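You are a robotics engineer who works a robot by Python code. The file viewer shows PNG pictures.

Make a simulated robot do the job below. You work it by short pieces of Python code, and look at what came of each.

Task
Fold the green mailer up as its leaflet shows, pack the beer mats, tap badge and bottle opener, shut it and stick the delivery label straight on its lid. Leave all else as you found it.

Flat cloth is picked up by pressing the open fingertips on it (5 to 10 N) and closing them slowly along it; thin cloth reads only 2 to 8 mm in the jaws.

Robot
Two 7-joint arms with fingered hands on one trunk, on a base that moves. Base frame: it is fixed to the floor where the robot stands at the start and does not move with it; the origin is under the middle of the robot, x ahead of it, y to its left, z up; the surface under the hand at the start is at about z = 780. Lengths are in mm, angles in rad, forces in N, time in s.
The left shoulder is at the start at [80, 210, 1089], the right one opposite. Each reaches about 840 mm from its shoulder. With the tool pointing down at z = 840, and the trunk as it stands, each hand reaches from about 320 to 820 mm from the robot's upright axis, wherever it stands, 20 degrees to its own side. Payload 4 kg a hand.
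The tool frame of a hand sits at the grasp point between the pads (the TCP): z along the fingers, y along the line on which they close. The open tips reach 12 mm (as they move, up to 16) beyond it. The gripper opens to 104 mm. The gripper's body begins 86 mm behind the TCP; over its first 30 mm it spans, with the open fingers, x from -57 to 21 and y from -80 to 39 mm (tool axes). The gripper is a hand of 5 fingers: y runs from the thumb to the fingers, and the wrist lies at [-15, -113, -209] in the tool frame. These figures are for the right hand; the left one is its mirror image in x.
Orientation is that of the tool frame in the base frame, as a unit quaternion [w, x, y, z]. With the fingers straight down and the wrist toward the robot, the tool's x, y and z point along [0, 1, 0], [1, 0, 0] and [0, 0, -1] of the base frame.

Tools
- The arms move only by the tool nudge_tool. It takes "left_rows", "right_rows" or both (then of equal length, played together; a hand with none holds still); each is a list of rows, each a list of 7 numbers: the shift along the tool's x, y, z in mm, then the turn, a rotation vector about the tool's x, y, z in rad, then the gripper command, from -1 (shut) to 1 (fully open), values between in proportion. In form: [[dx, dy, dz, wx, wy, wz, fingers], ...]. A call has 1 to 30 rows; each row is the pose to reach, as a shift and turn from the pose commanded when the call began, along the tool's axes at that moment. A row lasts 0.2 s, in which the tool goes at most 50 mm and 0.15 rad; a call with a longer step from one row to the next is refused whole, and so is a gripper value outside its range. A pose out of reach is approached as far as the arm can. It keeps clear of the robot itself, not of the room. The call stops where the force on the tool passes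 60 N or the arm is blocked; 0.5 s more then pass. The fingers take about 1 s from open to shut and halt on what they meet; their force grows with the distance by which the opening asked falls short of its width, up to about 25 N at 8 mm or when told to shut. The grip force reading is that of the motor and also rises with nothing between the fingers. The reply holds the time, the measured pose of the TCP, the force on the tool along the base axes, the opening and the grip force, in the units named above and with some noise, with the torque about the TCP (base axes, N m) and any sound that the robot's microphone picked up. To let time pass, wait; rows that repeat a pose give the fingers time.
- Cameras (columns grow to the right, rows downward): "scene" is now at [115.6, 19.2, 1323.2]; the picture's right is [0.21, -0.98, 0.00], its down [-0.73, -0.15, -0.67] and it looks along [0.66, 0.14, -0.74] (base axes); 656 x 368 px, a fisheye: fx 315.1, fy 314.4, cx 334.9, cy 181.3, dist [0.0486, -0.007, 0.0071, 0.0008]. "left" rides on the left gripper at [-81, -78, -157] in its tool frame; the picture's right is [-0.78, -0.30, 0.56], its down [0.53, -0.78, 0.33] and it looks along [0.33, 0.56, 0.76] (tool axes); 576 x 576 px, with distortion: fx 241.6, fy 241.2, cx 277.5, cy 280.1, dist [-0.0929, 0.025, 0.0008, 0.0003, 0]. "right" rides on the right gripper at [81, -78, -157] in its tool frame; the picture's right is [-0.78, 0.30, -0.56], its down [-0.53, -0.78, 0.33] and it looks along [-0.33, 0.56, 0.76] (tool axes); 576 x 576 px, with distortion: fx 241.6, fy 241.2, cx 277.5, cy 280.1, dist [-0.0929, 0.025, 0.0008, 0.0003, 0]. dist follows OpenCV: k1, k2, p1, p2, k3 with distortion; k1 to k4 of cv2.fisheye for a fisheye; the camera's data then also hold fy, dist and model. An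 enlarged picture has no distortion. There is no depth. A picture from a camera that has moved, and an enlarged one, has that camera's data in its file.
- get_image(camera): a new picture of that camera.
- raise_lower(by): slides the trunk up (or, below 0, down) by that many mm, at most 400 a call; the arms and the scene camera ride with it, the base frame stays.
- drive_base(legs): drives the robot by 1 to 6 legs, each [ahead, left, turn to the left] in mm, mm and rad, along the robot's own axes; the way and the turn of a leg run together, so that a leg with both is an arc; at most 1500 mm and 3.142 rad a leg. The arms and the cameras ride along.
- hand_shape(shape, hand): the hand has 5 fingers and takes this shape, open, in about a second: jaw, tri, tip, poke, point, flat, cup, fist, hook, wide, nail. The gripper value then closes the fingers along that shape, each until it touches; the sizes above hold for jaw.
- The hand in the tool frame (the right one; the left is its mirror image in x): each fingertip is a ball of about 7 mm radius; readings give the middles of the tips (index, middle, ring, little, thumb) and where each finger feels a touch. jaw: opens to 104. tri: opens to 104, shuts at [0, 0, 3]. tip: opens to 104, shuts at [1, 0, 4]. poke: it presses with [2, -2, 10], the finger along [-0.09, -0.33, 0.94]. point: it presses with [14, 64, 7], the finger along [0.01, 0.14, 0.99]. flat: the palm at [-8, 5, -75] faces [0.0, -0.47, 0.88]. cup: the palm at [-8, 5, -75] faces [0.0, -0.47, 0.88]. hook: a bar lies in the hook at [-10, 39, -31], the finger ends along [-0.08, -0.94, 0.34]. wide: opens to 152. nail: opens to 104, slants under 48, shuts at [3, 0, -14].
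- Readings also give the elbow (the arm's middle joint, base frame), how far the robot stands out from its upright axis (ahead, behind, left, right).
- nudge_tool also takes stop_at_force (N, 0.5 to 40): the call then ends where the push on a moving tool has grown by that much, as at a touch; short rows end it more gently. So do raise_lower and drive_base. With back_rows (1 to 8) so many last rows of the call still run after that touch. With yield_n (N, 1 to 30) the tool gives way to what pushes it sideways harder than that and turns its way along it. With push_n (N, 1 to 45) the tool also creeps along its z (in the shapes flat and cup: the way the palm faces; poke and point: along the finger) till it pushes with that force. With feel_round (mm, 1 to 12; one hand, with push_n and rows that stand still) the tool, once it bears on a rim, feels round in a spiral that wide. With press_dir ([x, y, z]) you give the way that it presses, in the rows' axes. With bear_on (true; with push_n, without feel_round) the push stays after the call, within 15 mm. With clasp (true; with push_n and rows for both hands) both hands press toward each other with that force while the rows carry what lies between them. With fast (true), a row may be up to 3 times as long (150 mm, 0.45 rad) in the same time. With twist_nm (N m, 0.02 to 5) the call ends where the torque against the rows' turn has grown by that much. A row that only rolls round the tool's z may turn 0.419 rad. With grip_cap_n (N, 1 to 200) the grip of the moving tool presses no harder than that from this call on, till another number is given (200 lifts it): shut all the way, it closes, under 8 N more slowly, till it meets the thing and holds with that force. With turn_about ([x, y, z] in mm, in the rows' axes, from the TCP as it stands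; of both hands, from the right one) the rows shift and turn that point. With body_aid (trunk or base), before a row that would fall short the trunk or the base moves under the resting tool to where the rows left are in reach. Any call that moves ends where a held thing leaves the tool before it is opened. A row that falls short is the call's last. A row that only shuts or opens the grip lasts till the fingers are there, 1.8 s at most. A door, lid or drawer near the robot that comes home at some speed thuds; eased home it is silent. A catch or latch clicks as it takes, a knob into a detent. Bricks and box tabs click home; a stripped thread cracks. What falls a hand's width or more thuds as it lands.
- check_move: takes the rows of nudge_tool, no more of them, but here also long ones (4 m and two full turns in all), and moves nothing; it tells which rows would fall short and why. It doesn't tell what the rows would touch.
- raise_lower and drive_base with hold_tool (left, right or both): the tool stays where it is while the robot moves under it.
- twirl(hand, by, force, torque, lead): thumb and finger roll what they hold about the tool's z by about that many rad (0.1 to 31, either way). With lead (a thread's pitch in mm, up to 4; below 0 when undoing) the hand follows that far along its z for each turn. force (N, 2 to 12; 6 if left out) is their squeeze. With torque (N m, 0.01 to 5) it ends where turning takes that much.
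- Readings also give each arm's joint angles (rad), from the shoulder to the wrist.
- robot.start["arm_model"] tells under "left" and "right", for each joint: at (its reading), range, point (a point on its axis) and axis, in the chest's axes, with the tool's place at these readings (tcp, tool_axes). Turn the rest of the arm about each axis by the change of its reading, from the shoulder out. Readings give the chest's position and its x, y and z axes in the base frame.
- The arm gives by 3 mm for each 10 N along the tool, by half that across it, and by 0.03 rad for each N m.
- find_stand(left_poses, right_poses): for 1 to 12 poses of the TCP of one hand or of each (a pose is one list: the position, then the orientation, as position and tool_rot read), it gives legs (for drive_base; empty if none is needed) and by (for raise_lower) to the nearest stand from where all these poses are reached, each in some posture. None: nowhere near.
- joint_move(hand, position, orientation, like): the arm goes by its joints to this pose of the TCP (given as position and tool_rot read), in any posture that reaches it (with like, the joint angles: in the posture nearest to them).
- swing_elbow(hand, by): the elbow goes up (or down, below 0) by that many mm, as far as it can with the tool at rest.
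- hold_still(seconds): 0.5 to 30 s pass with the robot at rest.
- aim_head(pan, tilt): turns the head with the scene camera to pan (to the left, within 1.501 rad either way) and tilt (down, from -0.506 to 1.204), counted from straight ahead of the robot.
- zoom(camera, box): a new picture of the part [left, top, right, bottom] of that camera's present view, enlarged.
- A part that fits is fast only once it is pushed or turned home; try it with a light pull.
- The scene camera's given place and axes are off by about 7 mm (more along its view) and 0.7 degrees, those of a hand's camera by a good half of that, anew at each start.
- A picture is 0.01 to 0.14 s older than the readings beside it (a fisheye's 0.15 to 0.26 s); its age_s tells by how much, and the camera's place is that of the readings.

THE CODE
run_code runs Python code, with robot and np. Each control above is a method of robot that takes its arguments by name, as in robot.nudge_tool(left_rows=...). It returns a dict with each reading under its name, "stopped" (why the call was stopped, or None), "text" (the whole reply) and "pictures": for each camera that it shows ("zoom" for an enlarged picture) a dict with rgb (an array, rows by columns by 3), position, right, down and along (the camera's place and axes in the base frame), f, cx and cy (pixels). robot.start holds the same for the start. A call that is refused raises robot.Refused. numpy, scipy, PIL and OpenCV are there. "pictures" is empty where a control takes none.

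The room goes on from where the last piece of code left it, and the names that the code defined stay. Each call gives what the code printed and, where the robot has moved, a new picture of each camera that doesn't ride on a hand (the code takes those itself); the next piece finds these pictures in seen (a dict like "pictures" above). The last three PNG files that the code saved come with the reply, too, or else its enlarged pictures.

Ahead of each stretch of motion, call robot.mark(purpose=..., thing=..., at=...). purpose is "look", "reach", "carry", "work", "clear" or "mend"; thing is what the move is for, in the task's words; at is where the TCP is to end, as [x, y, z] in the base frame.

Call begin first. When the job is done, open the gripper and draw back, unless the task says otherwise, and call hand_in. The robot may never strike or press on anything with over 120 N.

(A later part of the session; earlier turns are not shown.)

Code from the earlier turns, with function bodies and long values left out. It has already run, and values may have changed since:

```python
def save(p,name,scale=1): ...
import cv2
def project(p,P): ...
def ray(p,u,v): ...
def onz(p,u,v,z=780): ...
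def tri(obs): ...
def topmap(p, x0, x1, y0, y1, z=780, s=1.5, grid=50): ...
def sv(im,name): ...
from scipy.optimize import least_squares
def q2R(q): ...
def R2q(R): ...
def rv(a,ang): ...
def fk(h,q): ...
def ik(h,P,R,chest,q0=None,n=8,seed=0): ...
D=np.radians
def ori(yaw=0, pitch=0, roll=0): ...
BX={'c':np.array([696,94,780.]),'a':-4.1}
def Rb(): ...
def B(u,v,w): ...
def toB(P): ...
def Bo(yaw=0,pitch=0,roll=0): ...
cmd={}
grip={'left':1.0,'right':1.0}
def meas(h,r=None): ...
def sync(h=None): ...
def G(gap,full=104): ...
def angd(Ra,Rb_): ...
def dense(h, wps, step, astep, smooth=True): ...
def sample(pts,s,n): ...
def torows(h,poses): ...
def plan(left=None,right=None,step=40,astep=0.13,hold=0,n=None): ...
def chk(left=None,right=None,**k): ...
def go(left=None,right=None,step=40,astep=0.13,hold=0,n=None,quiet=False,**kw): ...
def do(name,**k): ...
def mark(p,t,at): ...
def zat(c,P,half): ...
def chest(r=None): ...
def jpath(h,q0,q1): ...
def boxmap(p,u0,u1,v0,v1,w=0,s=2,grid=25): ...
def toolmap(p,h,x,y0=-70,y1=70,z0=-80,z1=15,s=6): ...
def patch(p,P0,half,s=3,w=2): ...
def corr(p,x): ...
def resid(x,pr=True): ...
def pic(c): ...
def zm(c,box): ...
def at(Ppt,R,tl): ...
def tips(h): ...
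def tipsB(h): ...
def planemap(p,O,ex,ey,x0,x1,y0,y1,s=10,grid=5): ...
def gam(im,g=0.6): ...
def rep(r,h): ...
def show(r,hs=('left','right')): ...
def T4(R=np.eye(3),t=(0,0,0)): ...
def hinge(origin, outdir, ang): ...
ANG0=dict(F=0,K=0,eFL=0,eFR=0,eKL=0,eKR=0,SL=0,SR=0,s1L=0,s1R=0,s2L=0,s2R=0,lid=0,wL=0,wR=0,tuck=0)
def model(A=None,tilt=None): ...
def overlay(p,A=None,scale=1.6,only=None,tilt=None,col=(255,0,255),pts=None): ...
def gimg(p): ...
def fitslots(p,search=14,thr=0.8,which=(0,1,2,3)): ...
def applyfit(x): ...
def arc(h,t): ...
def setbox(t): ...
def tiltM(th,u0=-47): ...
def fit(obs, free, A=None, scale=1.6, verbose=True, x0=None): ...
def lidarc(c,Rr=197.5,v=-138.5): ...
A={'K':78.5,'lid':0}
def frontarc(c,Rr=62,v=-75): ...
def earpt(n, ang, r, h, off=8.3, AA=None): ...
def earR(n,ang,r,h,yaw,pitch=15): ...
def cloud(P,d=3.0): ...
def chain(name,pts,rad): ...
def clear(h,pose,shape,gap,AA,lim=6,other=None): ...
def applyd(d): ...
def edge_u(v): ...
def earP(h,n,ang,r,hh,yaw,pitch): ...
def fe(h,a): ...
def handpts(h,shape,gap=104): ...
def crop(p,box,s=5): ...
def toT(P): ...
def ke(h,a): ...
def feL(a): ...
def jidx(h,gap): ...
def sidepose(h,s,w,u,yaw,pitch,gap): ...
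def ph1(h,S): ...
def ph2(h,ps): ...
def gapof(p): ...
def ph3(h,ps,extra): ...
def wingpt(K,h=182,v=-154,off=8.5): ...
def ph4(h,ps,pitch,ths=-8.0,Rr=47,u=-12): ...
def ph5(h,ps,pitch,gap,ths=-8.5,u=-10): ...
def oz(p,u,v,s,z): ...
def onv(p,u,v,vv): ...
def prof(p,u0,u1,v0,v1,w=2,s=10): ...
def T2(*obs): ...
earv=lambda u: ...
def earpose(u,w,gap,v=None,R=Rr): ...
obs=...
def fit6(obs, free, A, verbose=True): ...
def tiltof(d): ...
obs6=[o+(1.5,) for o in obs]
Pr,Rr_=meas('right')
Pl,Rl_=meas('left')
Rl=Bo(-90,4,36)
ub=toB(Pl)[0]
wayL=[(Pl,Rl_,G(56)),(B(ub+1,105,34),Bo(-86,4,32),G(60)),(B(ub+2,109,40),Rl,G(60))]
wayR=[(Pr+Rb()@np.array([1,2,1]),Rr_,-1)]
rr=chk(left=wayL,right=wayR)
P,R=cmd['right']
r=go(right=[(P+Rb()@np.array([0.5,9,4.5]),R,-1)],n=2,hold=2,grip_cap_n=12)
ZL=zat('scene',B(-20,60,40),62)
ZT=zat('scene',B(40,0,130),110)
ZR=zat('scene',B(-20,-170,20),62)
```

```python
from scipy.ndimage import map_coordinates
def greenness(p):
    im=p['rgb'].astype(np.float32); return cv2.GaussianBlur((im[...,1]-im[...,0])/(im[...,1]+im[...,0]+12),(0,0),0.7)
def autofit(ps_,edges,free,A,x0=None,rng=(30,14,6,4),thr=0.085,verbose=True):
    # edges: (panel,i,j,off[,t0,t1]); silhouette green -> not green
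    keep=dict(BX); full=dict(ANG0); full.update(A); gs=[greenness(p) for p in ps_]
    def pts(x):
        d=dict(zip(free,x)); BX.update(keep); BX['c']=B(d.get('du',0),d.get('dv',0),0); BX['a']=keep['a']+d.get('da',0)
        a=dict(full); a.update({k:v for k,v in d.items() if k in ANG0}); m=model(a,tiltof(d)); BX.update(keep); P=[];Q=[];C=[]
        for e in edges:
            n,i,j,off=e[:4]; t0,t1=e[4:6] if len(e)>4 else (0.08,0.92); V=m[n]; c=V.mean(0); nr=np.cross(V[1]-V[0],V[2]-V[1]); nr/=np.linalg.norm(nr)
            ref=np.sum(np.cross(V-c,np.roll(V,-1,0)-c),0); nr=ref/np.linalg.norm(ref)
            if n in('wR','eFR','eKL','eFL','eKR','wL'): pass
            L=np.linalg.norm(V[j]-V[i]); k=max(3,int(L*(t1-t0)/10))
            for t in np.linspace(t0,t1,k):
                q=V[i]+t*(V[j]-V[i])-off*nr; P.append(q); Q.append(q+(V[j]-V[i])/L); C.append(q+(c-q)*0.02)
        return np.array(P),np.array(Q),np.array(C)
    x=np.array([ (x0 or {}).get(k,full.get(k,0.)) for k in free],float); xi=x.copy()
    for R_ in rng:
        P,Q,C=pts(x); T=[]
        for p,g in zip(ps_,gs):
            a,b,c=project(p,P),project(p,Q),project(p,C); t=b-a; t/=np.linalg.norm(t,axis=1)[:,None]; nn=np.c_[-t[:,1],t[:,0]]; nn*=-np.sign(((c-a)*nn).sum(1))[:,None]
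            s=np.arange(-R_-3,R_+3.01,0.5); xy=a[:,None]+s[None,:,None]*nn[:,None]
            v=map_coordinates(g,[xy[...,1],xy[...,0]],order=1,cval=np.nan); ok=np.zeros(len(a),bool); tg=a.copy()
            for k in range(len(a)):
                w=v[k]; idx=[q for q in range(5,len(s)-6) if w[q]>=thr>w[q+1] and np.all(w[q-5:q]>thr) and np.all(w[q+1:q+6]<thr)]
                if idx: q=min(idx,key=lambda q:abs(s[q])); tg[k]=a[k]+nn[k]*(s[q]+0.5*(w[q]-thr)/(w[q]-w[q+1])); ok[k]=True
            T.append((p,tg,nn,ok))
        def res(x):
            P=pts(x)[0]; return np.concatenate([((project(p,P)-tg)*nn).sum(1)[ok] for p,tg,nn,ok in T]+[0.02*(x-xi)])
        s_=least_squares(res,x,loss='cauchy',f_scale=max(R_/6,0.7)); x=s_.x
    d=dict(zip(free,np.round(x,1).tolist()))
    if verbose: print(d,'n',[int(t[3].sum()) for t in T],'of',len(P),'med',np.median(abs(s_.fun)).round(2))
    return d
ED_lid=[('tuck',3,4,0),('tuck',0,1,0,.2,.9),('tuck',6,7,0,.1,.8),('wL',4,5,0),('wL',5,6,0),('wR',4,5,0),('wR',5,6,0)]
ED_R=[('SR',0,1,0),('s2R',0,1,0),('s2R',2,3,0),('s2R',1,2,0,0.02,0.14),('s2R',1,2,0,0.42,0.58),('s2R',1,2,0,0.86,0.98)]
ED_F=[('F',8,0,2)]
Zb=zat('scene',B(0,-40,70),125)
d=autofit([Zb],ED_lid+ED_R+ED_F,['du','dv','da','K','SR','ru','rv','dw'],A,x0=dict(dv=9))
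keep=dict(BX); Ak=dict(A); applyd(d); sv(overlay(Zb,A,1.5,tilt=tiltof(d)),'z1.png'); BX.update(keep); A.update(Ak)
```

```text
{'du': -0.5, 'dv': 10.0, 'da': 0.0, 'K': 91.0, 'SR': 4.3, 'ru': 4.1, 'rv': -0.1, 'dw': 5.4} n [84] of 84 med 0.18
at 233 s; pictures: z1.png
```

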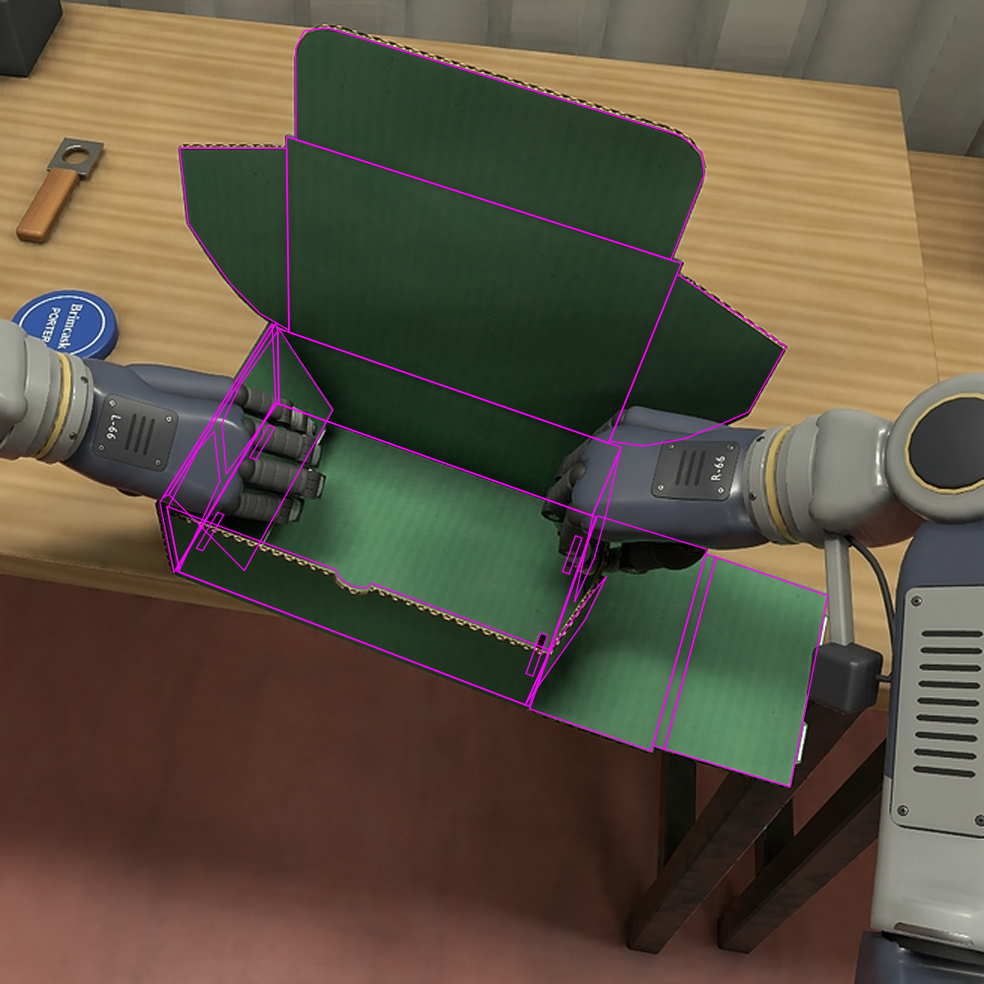

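```python
applyd(dict(du=d['du'],dv=d['dv'],da=d['da'],K=d['K'])); TL=tiltof(d)
M=T4(Rb(),BX['c']+[0,0,2.0])@TL
O=(M@np.array([-74,119.2,75.2,1]))[:3]
E4=zat('left',O,26)
print(toB(E4['position']))
im=planemap(E4,O,-M[:3,1],M[:3,2],-16,24,-20,16,s=22,grid=4); sv(gam(im,0.55),'z1.png')
E3=zat('scene',O,12); im=planemap(E3,O,-M[:3,1],M[:3,2],-16,24,-20,16,s=22,grid=4); sv(gam(im,0.55),'z2.png')
sv(cv2.resize(gam(E4['rgb'],0.55),None,fx=1.5,fy=1.5),'z3.png')
```

```text
[-166.8  184.2  107.1]
at 233 s; pictures: z1.png, z2.png, z3.png
```

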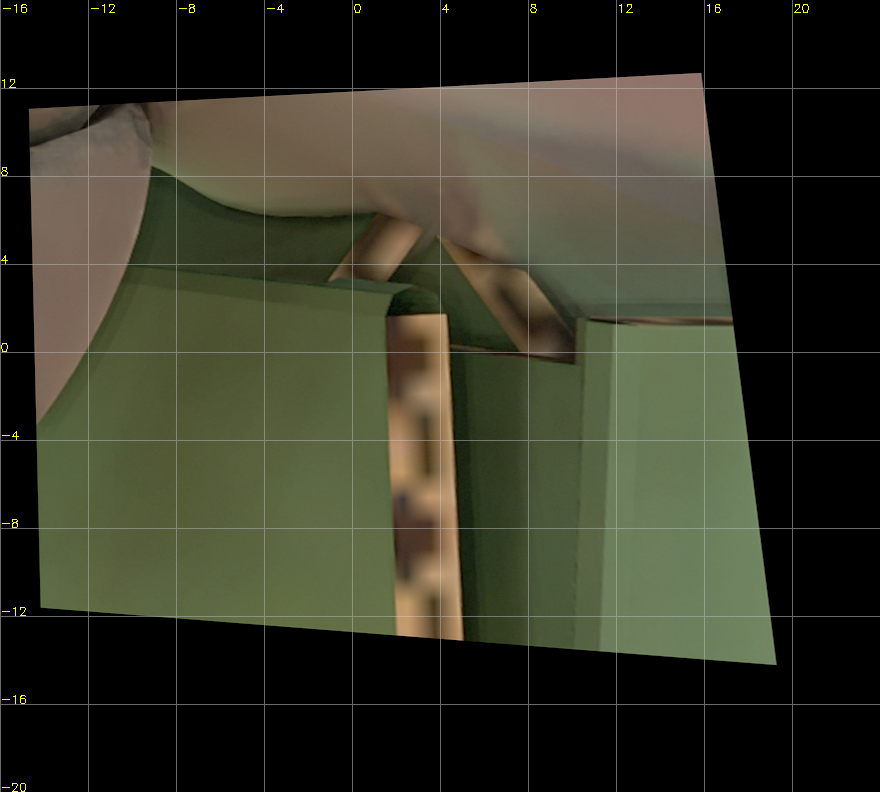

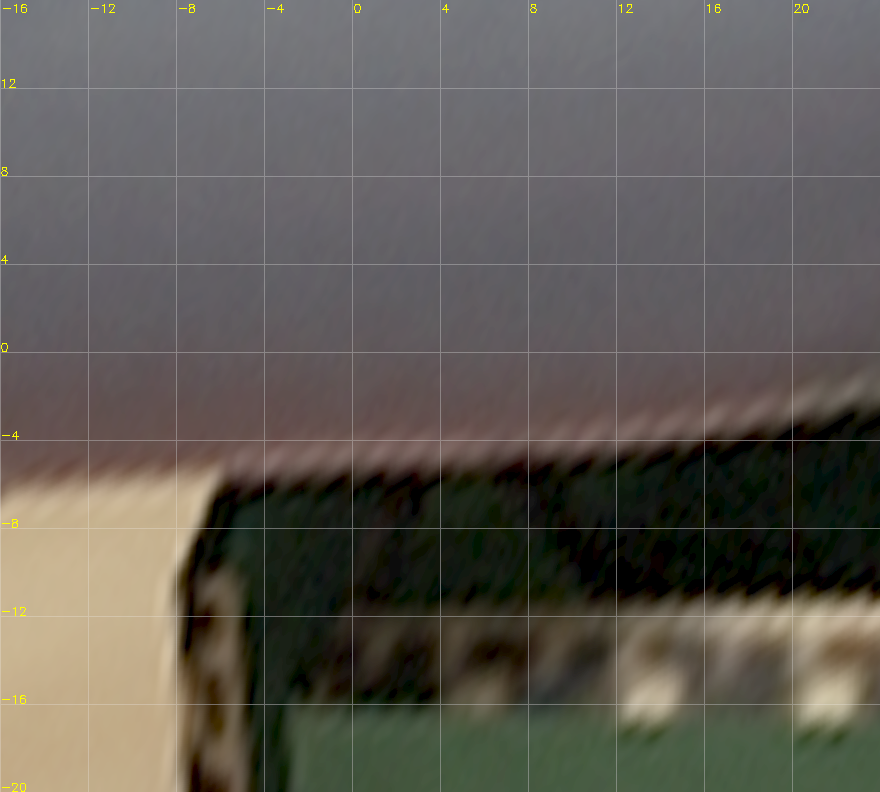

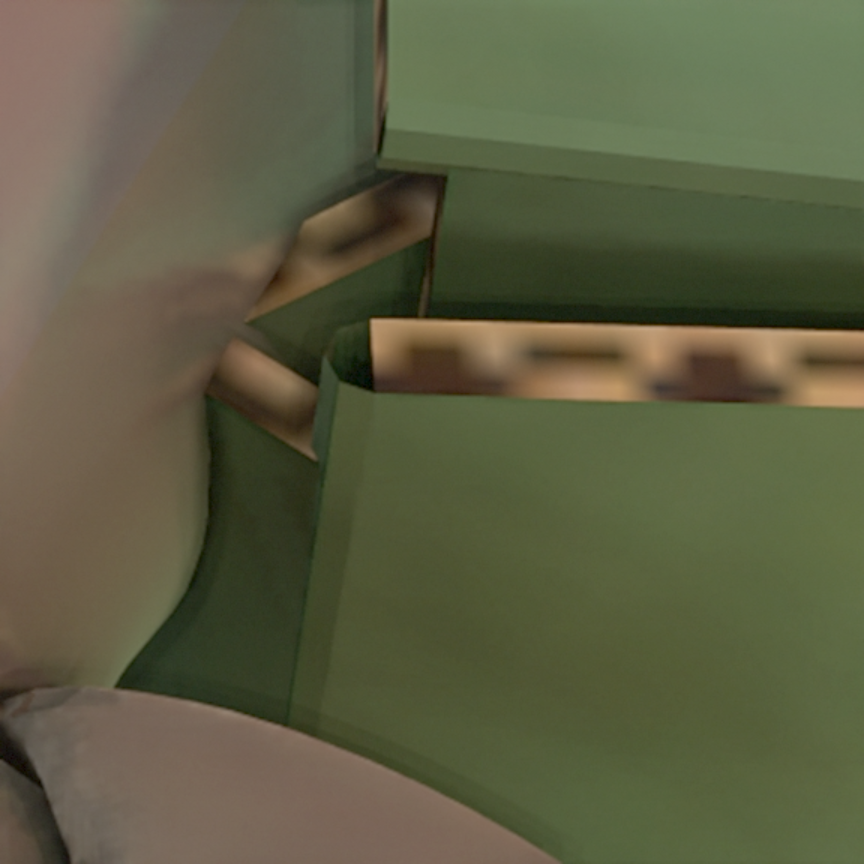

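```python
P,R=cmd['right']; Pl=toB(meas('left')[0]); print(Pl)
sync('left')
Rl=Bo(-90,2,34)
wayL=[(B(Pl[0]+1,Pl[1]+6,Pl[2]+4),Bo(-90,3,35),G(92)),(B(Pl[0]+6,110,50),Rl,G(104)),(B(10,110,62),Rl,G(104))]
wayR=[(P+Rb()@np.array([1.5,2,2.3]),R,-1)]
rr=chk(left=wayL,right=wayR)
def look(edges=None,free=('du','dv','da','K','SR','ru','rv','dw'),x0=None,name='z1.png',apply=True,P=None,half=125):
    global Zb,TL,dd
    Zb=zat('scene',B(0,-40,70) if P is None else P,half)
    dd=autofit([Zb],edges or ED_lid+ED_R+ED_F,list(free),A,x0=x0); TL=tiltof(dd)
    if apply: applyd({k:v for k,v in dd.items() if k!='SR'})
    sv(overlay(Zb,dict(A,**{k:v for k,v in dd.items() if k=='SR'}),1.5,tilt=TL),name)
if 'every row' in rr['text']:
    mark('mend','green mailer left inner panel',wayL[-1][0])
    r=go(left=wayL,right=wayR,n=6,hold=1)
    look(x0=dict(ru=2,SR=2,dw=2))
    print(tipsB('left'))
    z=zat('scene',B(0,90,50),40); sv(gam(z['rgb'],0.7),'z2.png')
    zl=zat('left',B(-50,113,70),110); sv(cv2.resize(gam(zl['rgb'],0.7),None,fx=1.3,fy=1.3),'z3.png')
```

```text
[-10.2 100.6  38. ]
every row is in reach
left fingertips at the last pose, as now bent (base frame): [[552.0, 200.0, 838.0], [566.0, 200.0, 847.0], [577.0, 200.0, 859.0], [583.0, 198.0, 879.0], [559.0, 276.0, 839.0]]
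right fingertips at the last pose, as now bent (base frame): [[550.0, 4.0, 820.0], [566.0, 6.0, 823.0], [581.0, 9.0, 831.0], [592.0, 9.0, 847.0], [557.0, -9.0, 819.0]]
!! off right [-0.3 -1.1 -6.6] 0.013
t 235.3 stopped: 
  left B [ 11.8 109.7  62.6] F_B [-0.5  0.4  0.8] T [-0.01, -0.02, 0.04] gap 97.3 gf 0.1 elbow [ 195.  460. 1139.] q [ 0.7   1.46 -1.95  1.31 -0.65  0.65  1.03]
   touch None meanF None idx,thumb [ 8.7 50.7 59.3] [ 12.5 169.6  58.8] []
  right B [  18.1 -126.2   43.3] F_B [-2.   0.   2.1] T [-0.04, -0.01, 0.02] gap 3.2 gf 11.8 elbow [ 264. -201.  869.] q [ 0.28  0.29 -0.13  1.69  0.82 -1.56 -1.37]
   touch [[5.2, -2.0, 2.2], [-10.7, -1.2, 1.8], [-27.5, 0.1, -1.3], None, [1.1, -5.9, 4.0]] meanF None idx,thumb [  12.2 -124.2   40.1] [  18.8 -135.2   38.7] []
{'du': 7.1, 'dv': -0.7, 'da': -2.8, 'K': 91.2, 'SR': 0.3, 'ru': -0.3, 'rv': 0.1, 'dw': -3.6} n [82] of 84 med 0.22
[[ -0.9  51.4  59.3]
 [ 13.2  53.4  67.9]
 [ 25.4  52.8  79.6]
 [ 27.   56.3 104.5]
 [ -2.9 170.4  58.8]]
at 238 s; pictures: scene, z1.png, z2.png, z3.png
```

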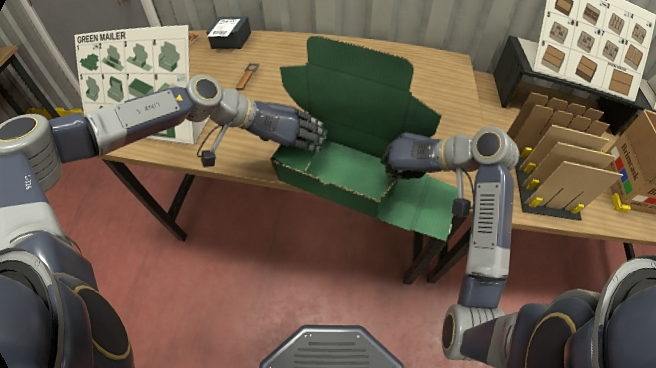

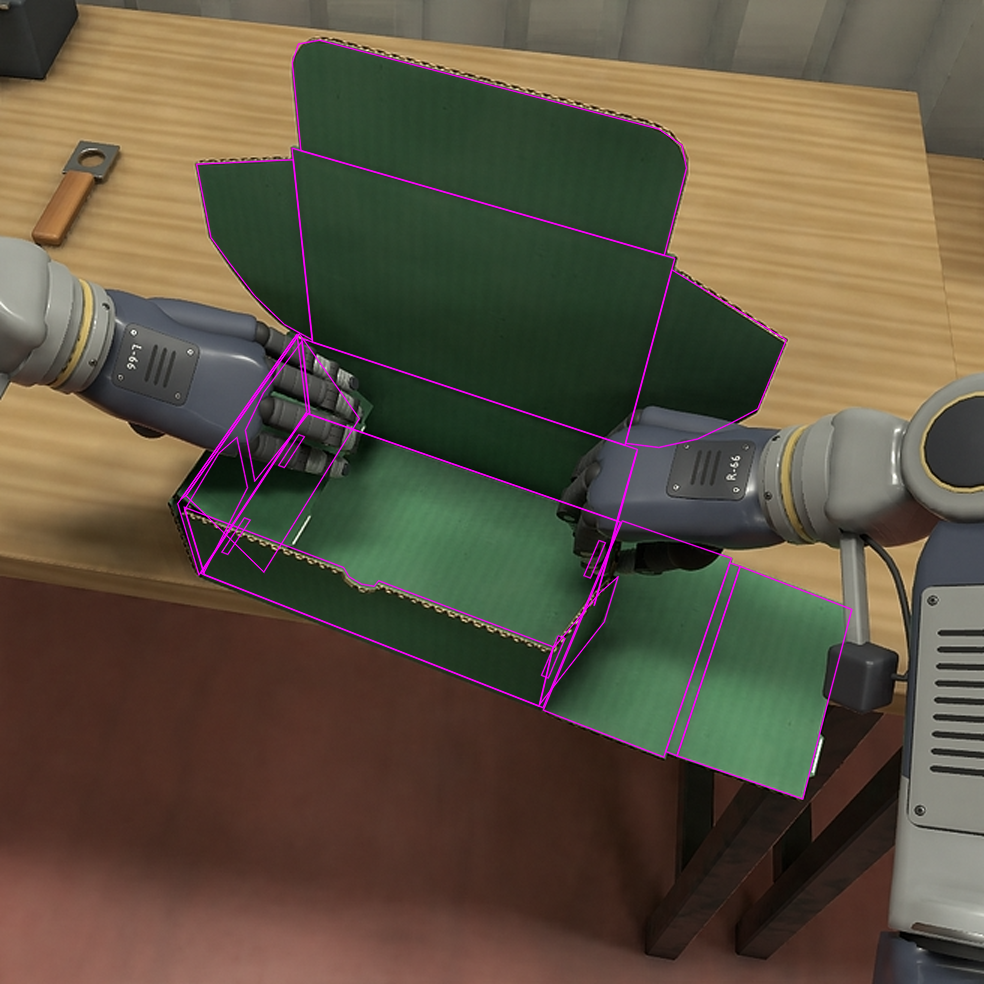

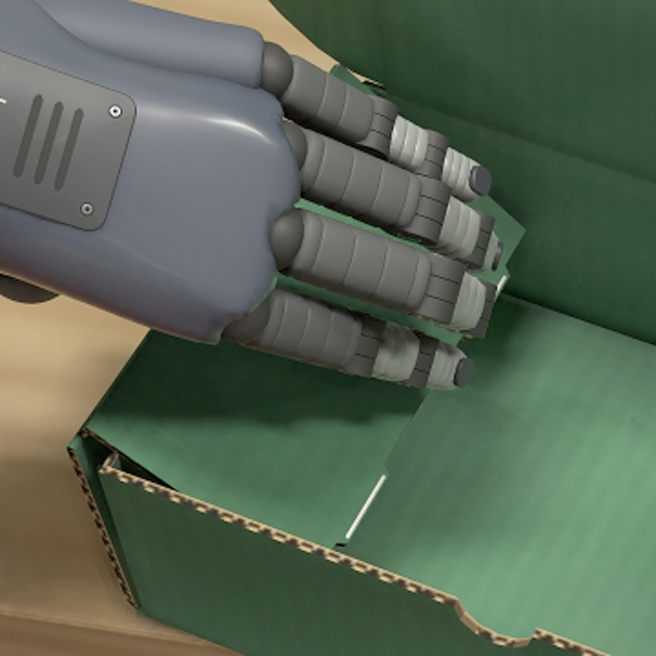

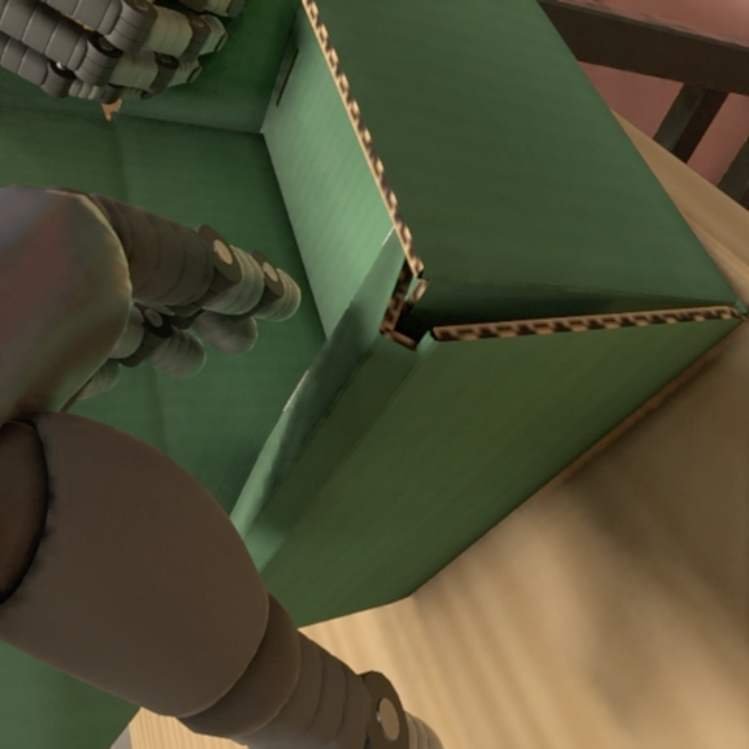

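```python
look(free=('du','dv','da','K'))
A.update(SL=85,s1L=36,s2L=94)
print(tipsB('left')[0],toB(meas('left')[0]),[round(float(edge_u(v)),1) for v in (-250,-120,0,120)])
sync('left'); u0=toB(meas('left')[0])[0]
Rl=Bo(-90,3,34)
uu=8
way1=[(B((u0+uu)/2,115,60),Rl,G(91)),(B(uu,116,49),Rl,G(83)),(B(uu,116,39),Rl,G(68))]
way2=[(B(uu,116,34),Rl,G(54)),(B(uu,116,29),Rl,G(36)),(B(uu,116,22),Rl,G(33))]
rr=chk(left=way1+way2)
if 'every row' in rr['text']:
    mark('mend','green mailer left inner panel',way2[-1][0])
    r=go(left=way1,n=4,grip_cap_n=200,quiet=True)
    r=go(left=way2,n=6,stop_at_force=7); show(r,['right'])
    look(free=('du','dv','da','K'),apply=False)
    z=zat('scene',B(0,90,40),40); sv(gam(z['rgb'],0.7),'z2.png')
    zl=zat('left',B(-74,113,72),60); sv(cv2.resize(gam(zl['rgb'],0.6),None,fx=1.3,fy=1.3),'z3.png')
```

```text
{'du': -1.1, 'dv': 0.3, 'da': 0.1, 'K': 91.9} n [82] of 84 med 0.25
[ 0.3 51.1 59.3] [  0.6 110.2  62.6] [6.9, -25.4, -55.2, -85.0]
every row is in reach
left fingertips at the last pose, as now bent (base frame): [[555.0, 185.0, 800.0], [570.0, 184.0, 808.0], [581.0, 183.0, 821.0], [584.0, 186.0, 845.0], [569.0, 303.0, 799.0]]
t 245.2 stopped: 
  left B [  7.8 115.8  22.7] F_B [-0.2 -2.6  0.4] T [0.03, 0.06, 0.05] gap 33.5 gf 0.1 elbow [ 203.  452. 1099.] q [ 0.66  1.33 -1.93  1.15 -0.65  0.74  0.88]
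   touch [None, [9.4, 17.2, 4.2], None, None, None] meanF None idx,thumb [ 4.3 90.1 18. ] [  7.1 128.1  21.1] []
t 245.2 stopped: 
  right B [  17.7 -125.    43.6] F_B [-0.6 -0.1  2.7] T [-0.01, -0.01, 0.04] gap 1.2 gf 12.4 elbow [ 264. -201.  869.] q [ 0.28  0.29 -0.13  1.69  0.82 -1.56 -1.37]
   touch [[3.7, -2.7, 2.3], [-11.6, -1.6, 2.2], [-28.2, -0.3, -1.9], None, [0.2, -6.3, 2.5]] meanF None idx,thumb [  12.9 -122.3   39.4] [  20.6 -134.4   39.5] []
{'du': 0.3, 'dv': -0.1, 'da': -0.1, 'K': 91.7} n [82] of 84 med 0.27
at 246 s; pictures: scene, z1.png, z2.png, z3.png
```

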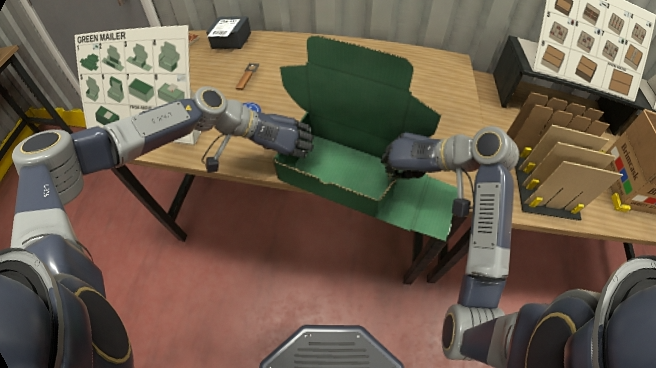

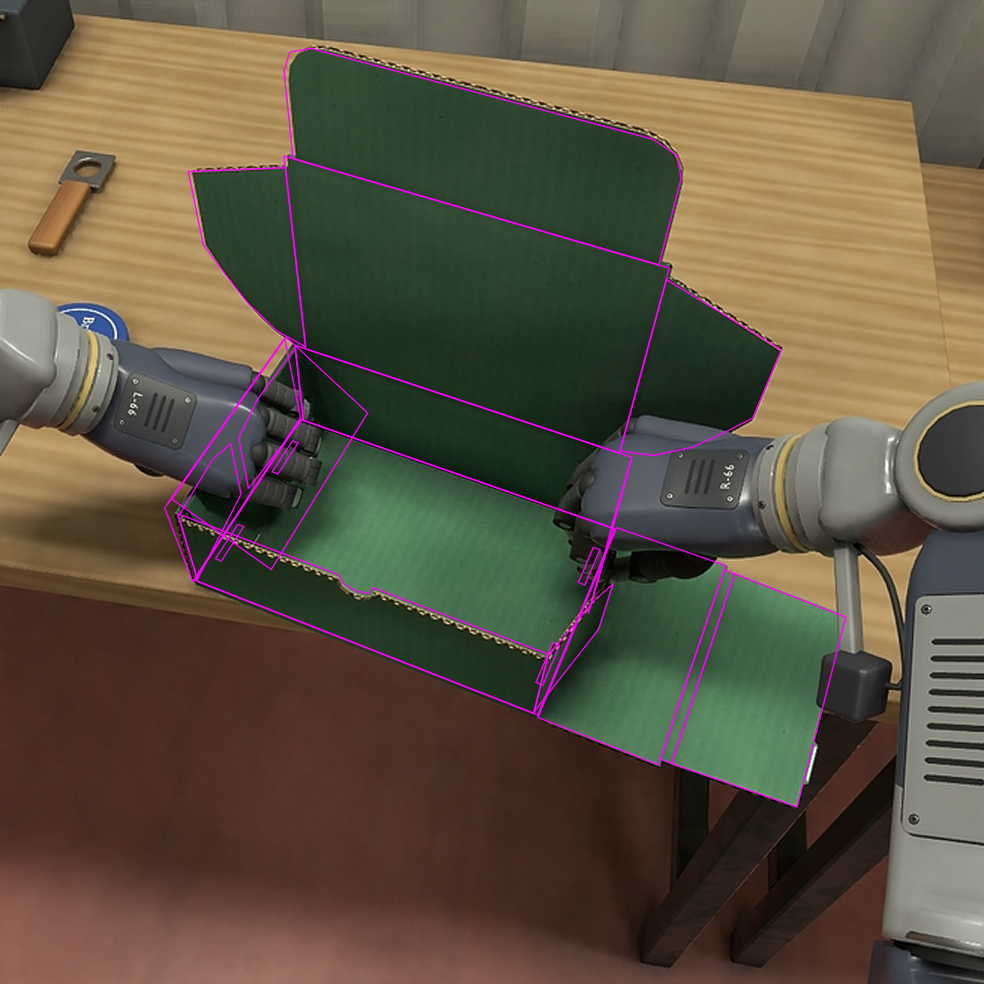

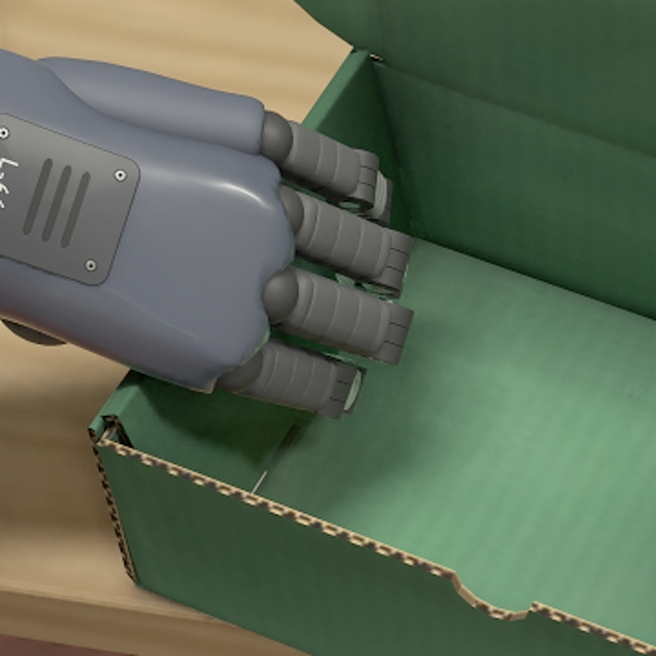

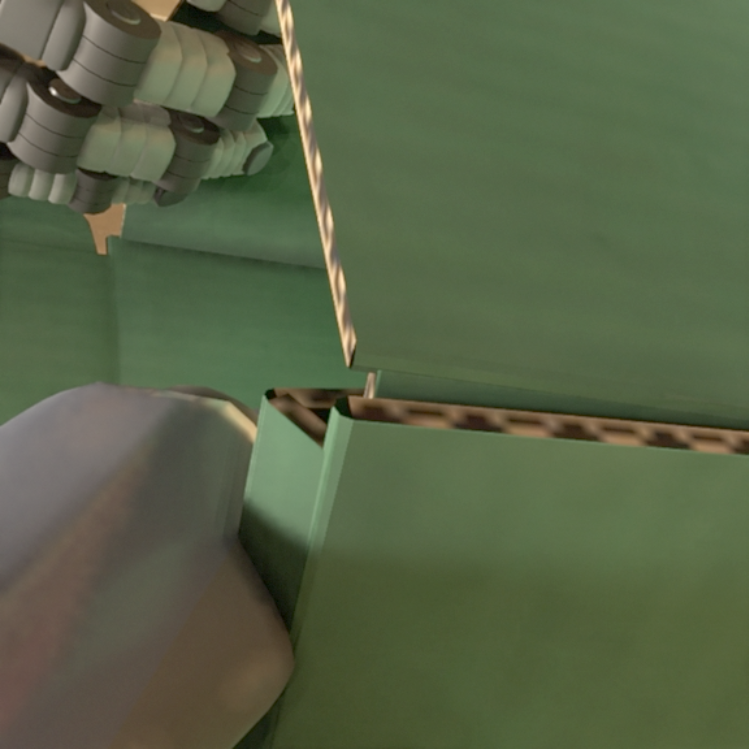

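```python
Rl=Bo(-90,3,44)
way=[(B(9,116,19.5),Rl,G(33))]
rr=chk(left=way)
def rollview(name='z3.png',side=1):
    O=B(-74,119.2*side,77.2); E=zat('left' if side>0 else 'right',O,40)
    im=planemap(E,O,-side*Rb()[:,1],np.array([0,0,1.]),-16,24,-16,16,s=20,grid=4); sv(gam(im,0.55),name); return E
if 'every row' in rr['text']:
    mark('mend','green mailer left inner panel',way[-1][0])
    r=go(left=way,n=7,stop_at_force=12); show(r,['right'])
    z=zat('scene',B(0,90,40),40); sv(gam(z['rgb'],0.7),'z2.png')
    E=rollview()
```

```text
every row is in reach
left fingertips at the last pose, as now bent (base frame): [[561.0, 218.0, 794.0], [573.0, 219.0, 806.0], [583.0, 219.0, 821.0], [584.0, 217.0, 839.0], [569.0, 267.0, 797.0]]
t 247.5 stopped: stopped in row 7 (left hand): the force on the tool changed by as much as was asked; the commanded pose now li
  left B [ 10.2 115.4  26.2] F_B [ 0.9 -3.2  3.1] T [0.09, 0.28, 0.12] gap 31.9 gf 0.1 elbow [ 184.  456. 1086.] q [ 0.72  1.29 -1.91  1.21 -0.67  0.66  0.81]
   touch [[-5.7, 17.7, 4.8], None, None, None, None] meanF None idx,thumb [ 8.4 91.1 21. ] [ 12.7 140.8  22.4] []
t 247.5 stopped: stopped in row 7 (left hand): the force on the tool changed by as much as was asked; the commanded pose now li
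  right B [  17.7 -124.9   43.6] F_B [-0.5  0.8  1.5] T [-0.02, -0.01, 0.02] gap 1.2 gf 12.1 elbow [ 264. -201.  869.] q [ 0.28  0.29 -0.13  1.69  0.82 -1.56 -1.37]
   touch [[3.1, -3.8, 1.7], [-10.9, -2.5, 3.5], [-29.0, -0.5, -1.3], None, [-0.6, -5.9, 2.7]] meanF None idx,thumb [  12.9 -122.2   39.4] [  20.6 -134.3   39.6] []
at 248 s; pictures: scene, z2.png, z3.png
```

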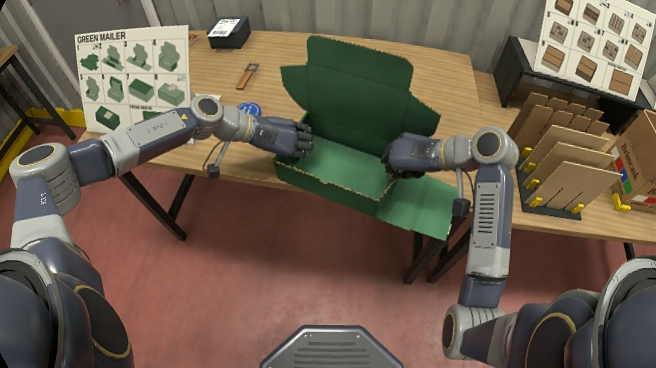

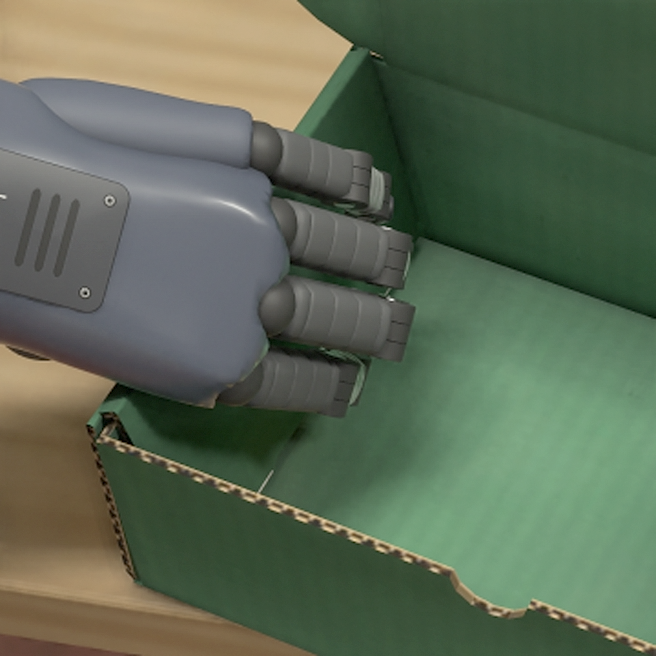

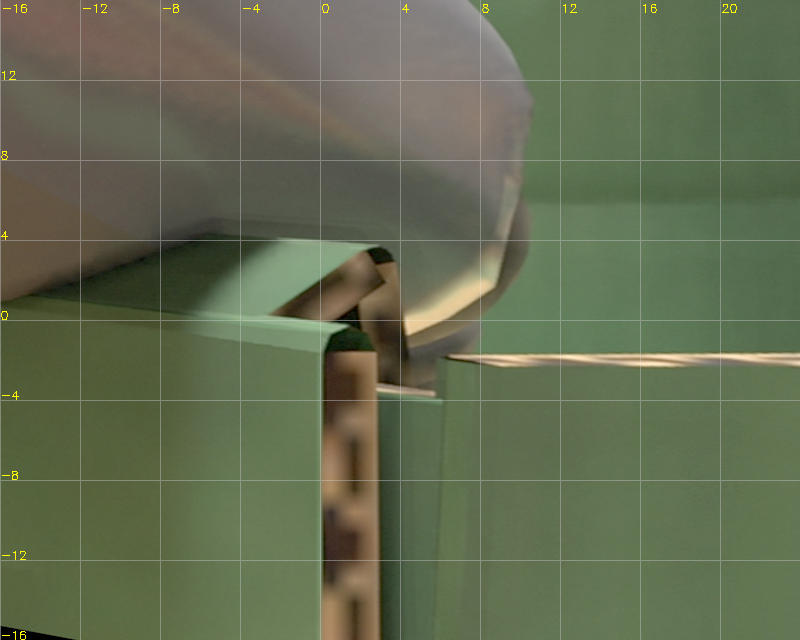

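```python
P,R=cmd['left']
pdir=(R.T@np.array([0,0,-1.])).tolist()
mark('work','green mailer left inner panel',P-[0,0,6])
r=go(left=[(P,R,grip['left'])],n=7,push_n=30,bear_on=True,press_dir=pdir); show(r,['right'])
z=zat('scene',B(0,90,40),40); sv(gam(z['rgb'],0.7),'z2.png')
E=rollview()
```

```text
t 249.4 stopped: 
  left B [  8.3 113.8  19.3] F_B [-1.2 -4.  29.3] T [0.33, 1.67, 0.24] gap 32.5 gf 0.1 elbow [ 194.  453. 1090.] q [ 0.69  1.29 -1.92  1.18 -0.66  0.67  0.83]
   touch None meanF [-0.6 -3.7 23.1] idx,thumb [ 6.5 89.4 14.1] [ 10.5 139.1  15.4] []
   {'left_still pressing with': 30}
t 249.4 stopped: 
  right B [  17.1 -125.4   44.2] F_B [-0.4  0.2  0.2] T [-0.01, -0.01, 0.05] gap 0.8 gf 12.2 elbow [ 264. -202.  870.] q [ 0.28  0.29 -0.13  1.68  0.82 -1.56 -1.37]
   touch [[4.6, -3.3, 2.9], [-11.9, -2.2, 3.4], [-28.1, -0.1, -1.2], None, [0.2, -6.4, 2.9]] meanF [0.7 1.1 1.2] idx,thumb [  12.3 -122.6   40. ] [  20.  -134.8   40.1] []
   {'left_still pressing with': 30}
at 249 s; pictures: scene, z2.png, z3.png
```

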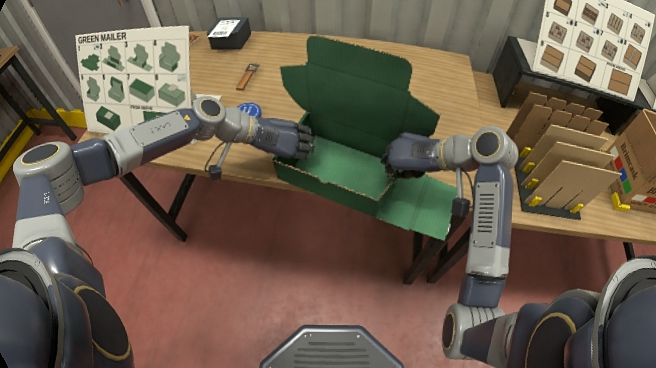

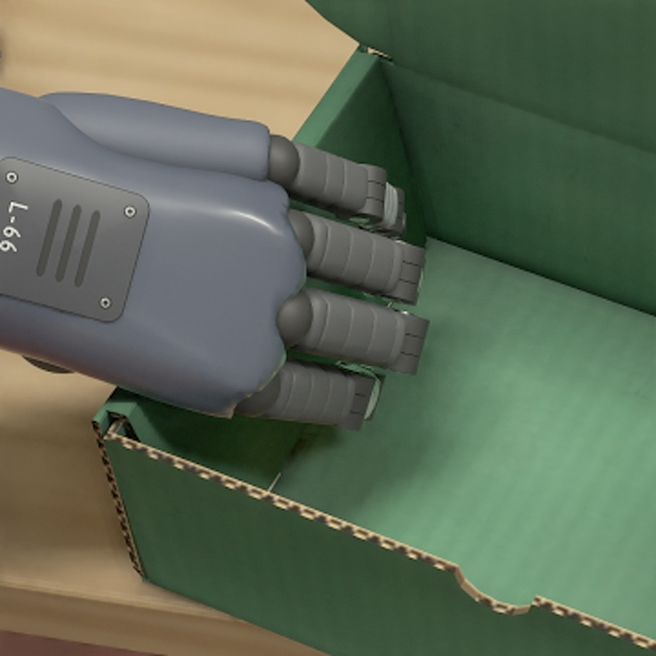

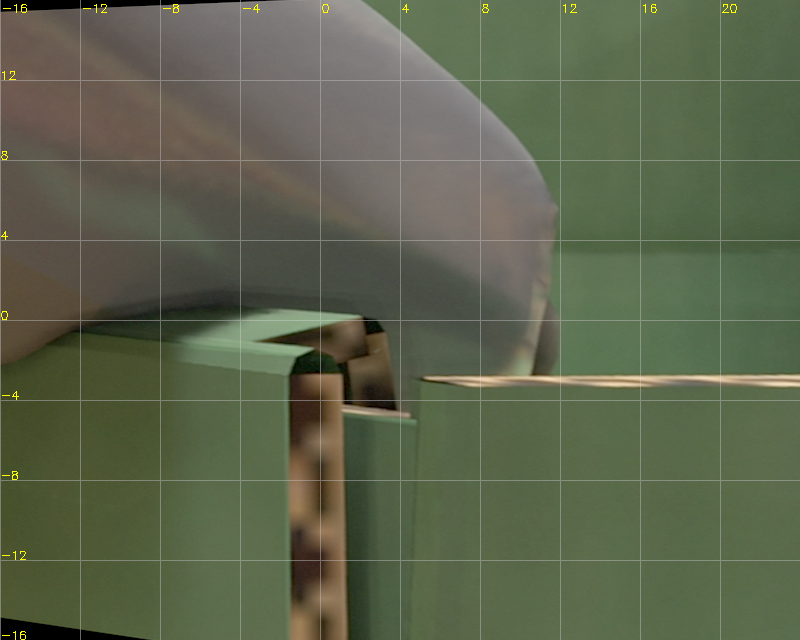

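```python
sync('left'); P,R=cmd['left']
pdir=(R.T@np.array([0,0,-1.])).tolist()
mark('work','green mailer left inner panel',P)
r=go(left=[(P,R,-1)],n=1,hold=2,push_n=32,bear_on=True,press_dir=pdir); show(r,['right'])
print([l for l in r['text'].split('\n') if not l.startswith(('left_','right_'))])
z=zat('scene',B(0,90,40),40); sv(gam(z['rgb'],0.7),'z2.png')
E=rollview()
zr=zat('right',B(-30,110,10),40); sv(cv2.resize(gam(zr['rgb'],0.55),None,fx=1.3,fy=1.3),'z1.png')
```

```text
t 251.4 stopped: 
  left B [  8.4 113.5  18.8] F_B [-1.3 -3.2 32. ] T [0.43, 1.8, 0.17] gap 16.2 gf 25.1 elbow [ 195.  452. 1087.] q [ 0.69  1.29 -1.92  1.18 -0.66  0.67  0.83]
   touch [[-6.2, 15.4, 4.6], [11.1, 14.3, 4.4], [27.8, 13.2, -0.4], [41.5, 10.9, -11.4], [0.4, -4.2, 1.5]] meanF [-1.3 -3.8 32.1] idx,thumb [ 7.3 94.6 13.7] [  9.3 122.7  16.9] []
   {'left_still pressing with': 32}
t 251.4 stopped: 
  right B [  17.  -125.5   44.5] F_B [-0.3  1.3  0.5] T [0.0, -0.01, 0.07] gap 0.8 gf 12.3 elbow [ 264. -202.  870.] q [ 0.28  0.29 -0.13  1.68  0.82 -1.56 -1.37]
   touch [[4.3, -3.7, 2.2], [-11.1, -2.4, 3.5], [-28.1, -0.5, -0.9], [-43.2, 4.1, -12.9], [-0.1, -5.9, 3.0]] meanF [0.1 0.7 0.6] idx,thumb [  12.2 -122.7   40.3] [  19.9 -134.9   40.4] []
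   {'left_still pressing with': 32}
['t: 251.4', "left joints allow a turn about the tool's z of: [3.665, -6.283]", 'trunk travel left (down, up): [-538.0, 302.0]', 'robot x, y, heading: [50.7, -31.6, 0.336]', 'stands out: [601.0, 270.0, 475.0, 323.0]', 'chest position: [49.9, -30.7, 1162.8]', 'chest axes: [[0.9453, 0.3261, 0.0012], [-0.3261, 0.9453, 0.0007], [-0.0009, -0.0011, 1.0]]', 'head pan, tilt: [0.0, 1.0]']
at 251 s; pictures: scene, z2.png, z3.png, z1.png
```

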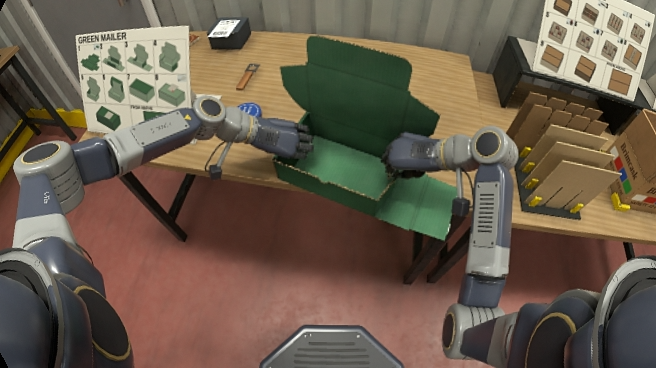

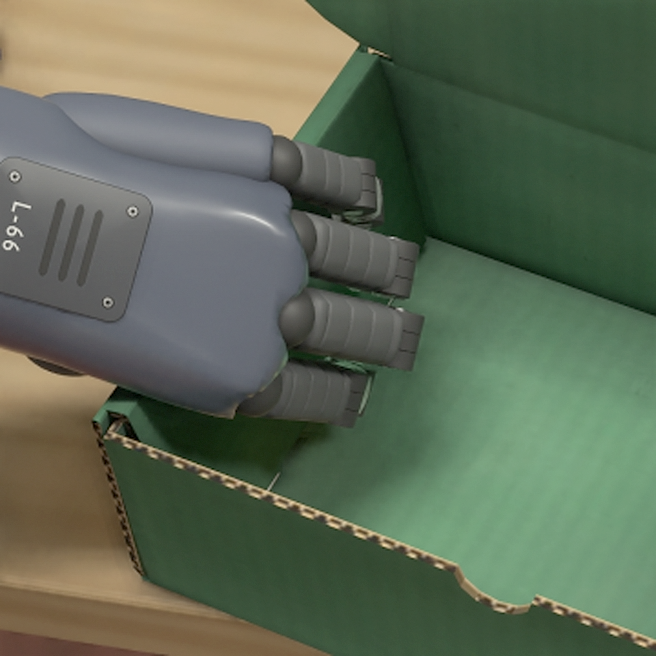

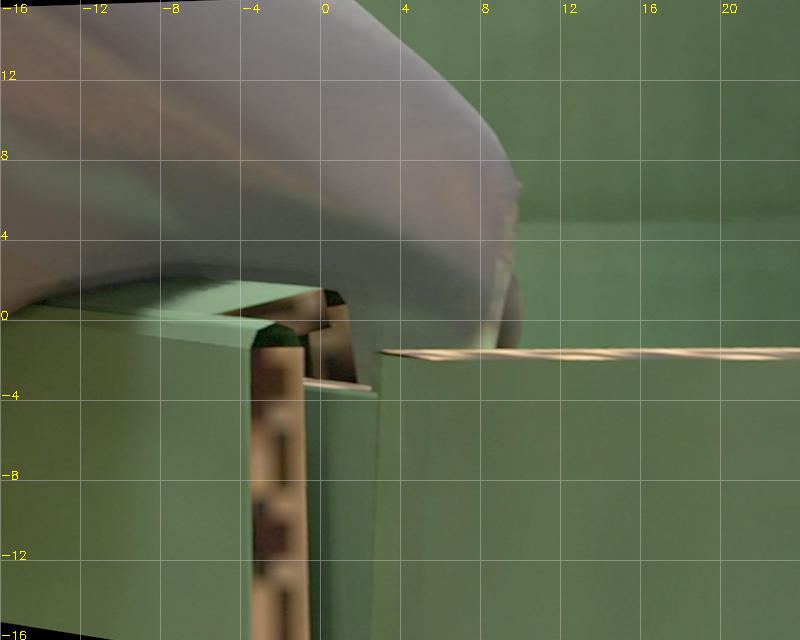

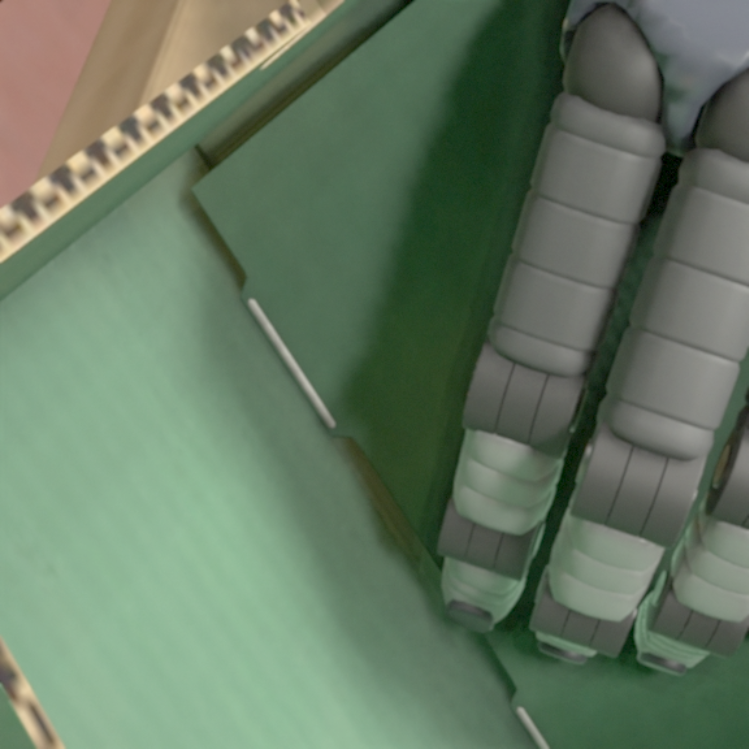

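```python
def snd(r): return [l for l in r['text'].split('\n') if any(s in l.lower() for s in('sound','click','thud','heard','micro'))]
for pn in (24,17):
    sync('left'); P,R=cmd['left']; pdir=(R.T@np.array([0,0,-1.])).tolist()
    r=go(left=[(P,R,-1)],n=4,push_n=pn,bear_on=True,press_dir=pdir); print(snd(r))
    if r['left_finger_gap']<13: break
z=zat('scene',B(0,90,40),40); sv(gam(z['rgb'],0.7),'z2.png')
E=rollview()
zr=zat('right',B(-30,110,10),40); sv(cv2.resize(gam(zr['rgb'],0.55),None,fx=1.3,fy=1.3),'z1.png')
```

```text
t 252.4 stopped: 
  left B [  8.5 113.6  19.1] F_B [-1.5 -4.1 24.3] T [0.44, 1.64, 0.2] gap 15.6 gf 25.3 elbow [ 196.  450. 1088.] q [ 0.69  1.29 -1.92  1.18 -0.67  0.67  0.83]
   touch [[-6.1, 14.9, 4.4], [10.9, 14.1, 4.1], [27.7, 12.6, -1.3], [42.3, 12.0, -12.5], [-0.5, -3.8, 2.7]] meanF [-1.2 -4.2 25.8] idx,thumb [ 7.3 94.7 13.9] [  9.4 122.8  17.2] []
   {'left_still pressing with': 24}
[]
t 253.4 stopped: 
  left B [  8.6 114.1  19.6] F_B [ 0.2 -5.  16. ] T [0.52, 1.4, 0.25] gap 15.3 gf 24.8 elbow [ 193.  454. 1086.] q [ 0.7   1.3  -1.92  1.19 -0.67  0.67  0.84]
   touch [[-6.1, 13.7, 3.6], [10.8, 14.6, 3.7], [27.9, 12.6, 0.1], [41.9, 10.8, -12.8], [-0.9, -4.6, 2.6]] meanF [-1.2 -4.6 18.9] idx,thumb [ 7.4 95.2 14.4] [  8.4 122.5  16.8] []
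   {'left_still pressing with': 17}
[]
at 253 s; pictures: scene, z2.png, z3.png, z1.png
```

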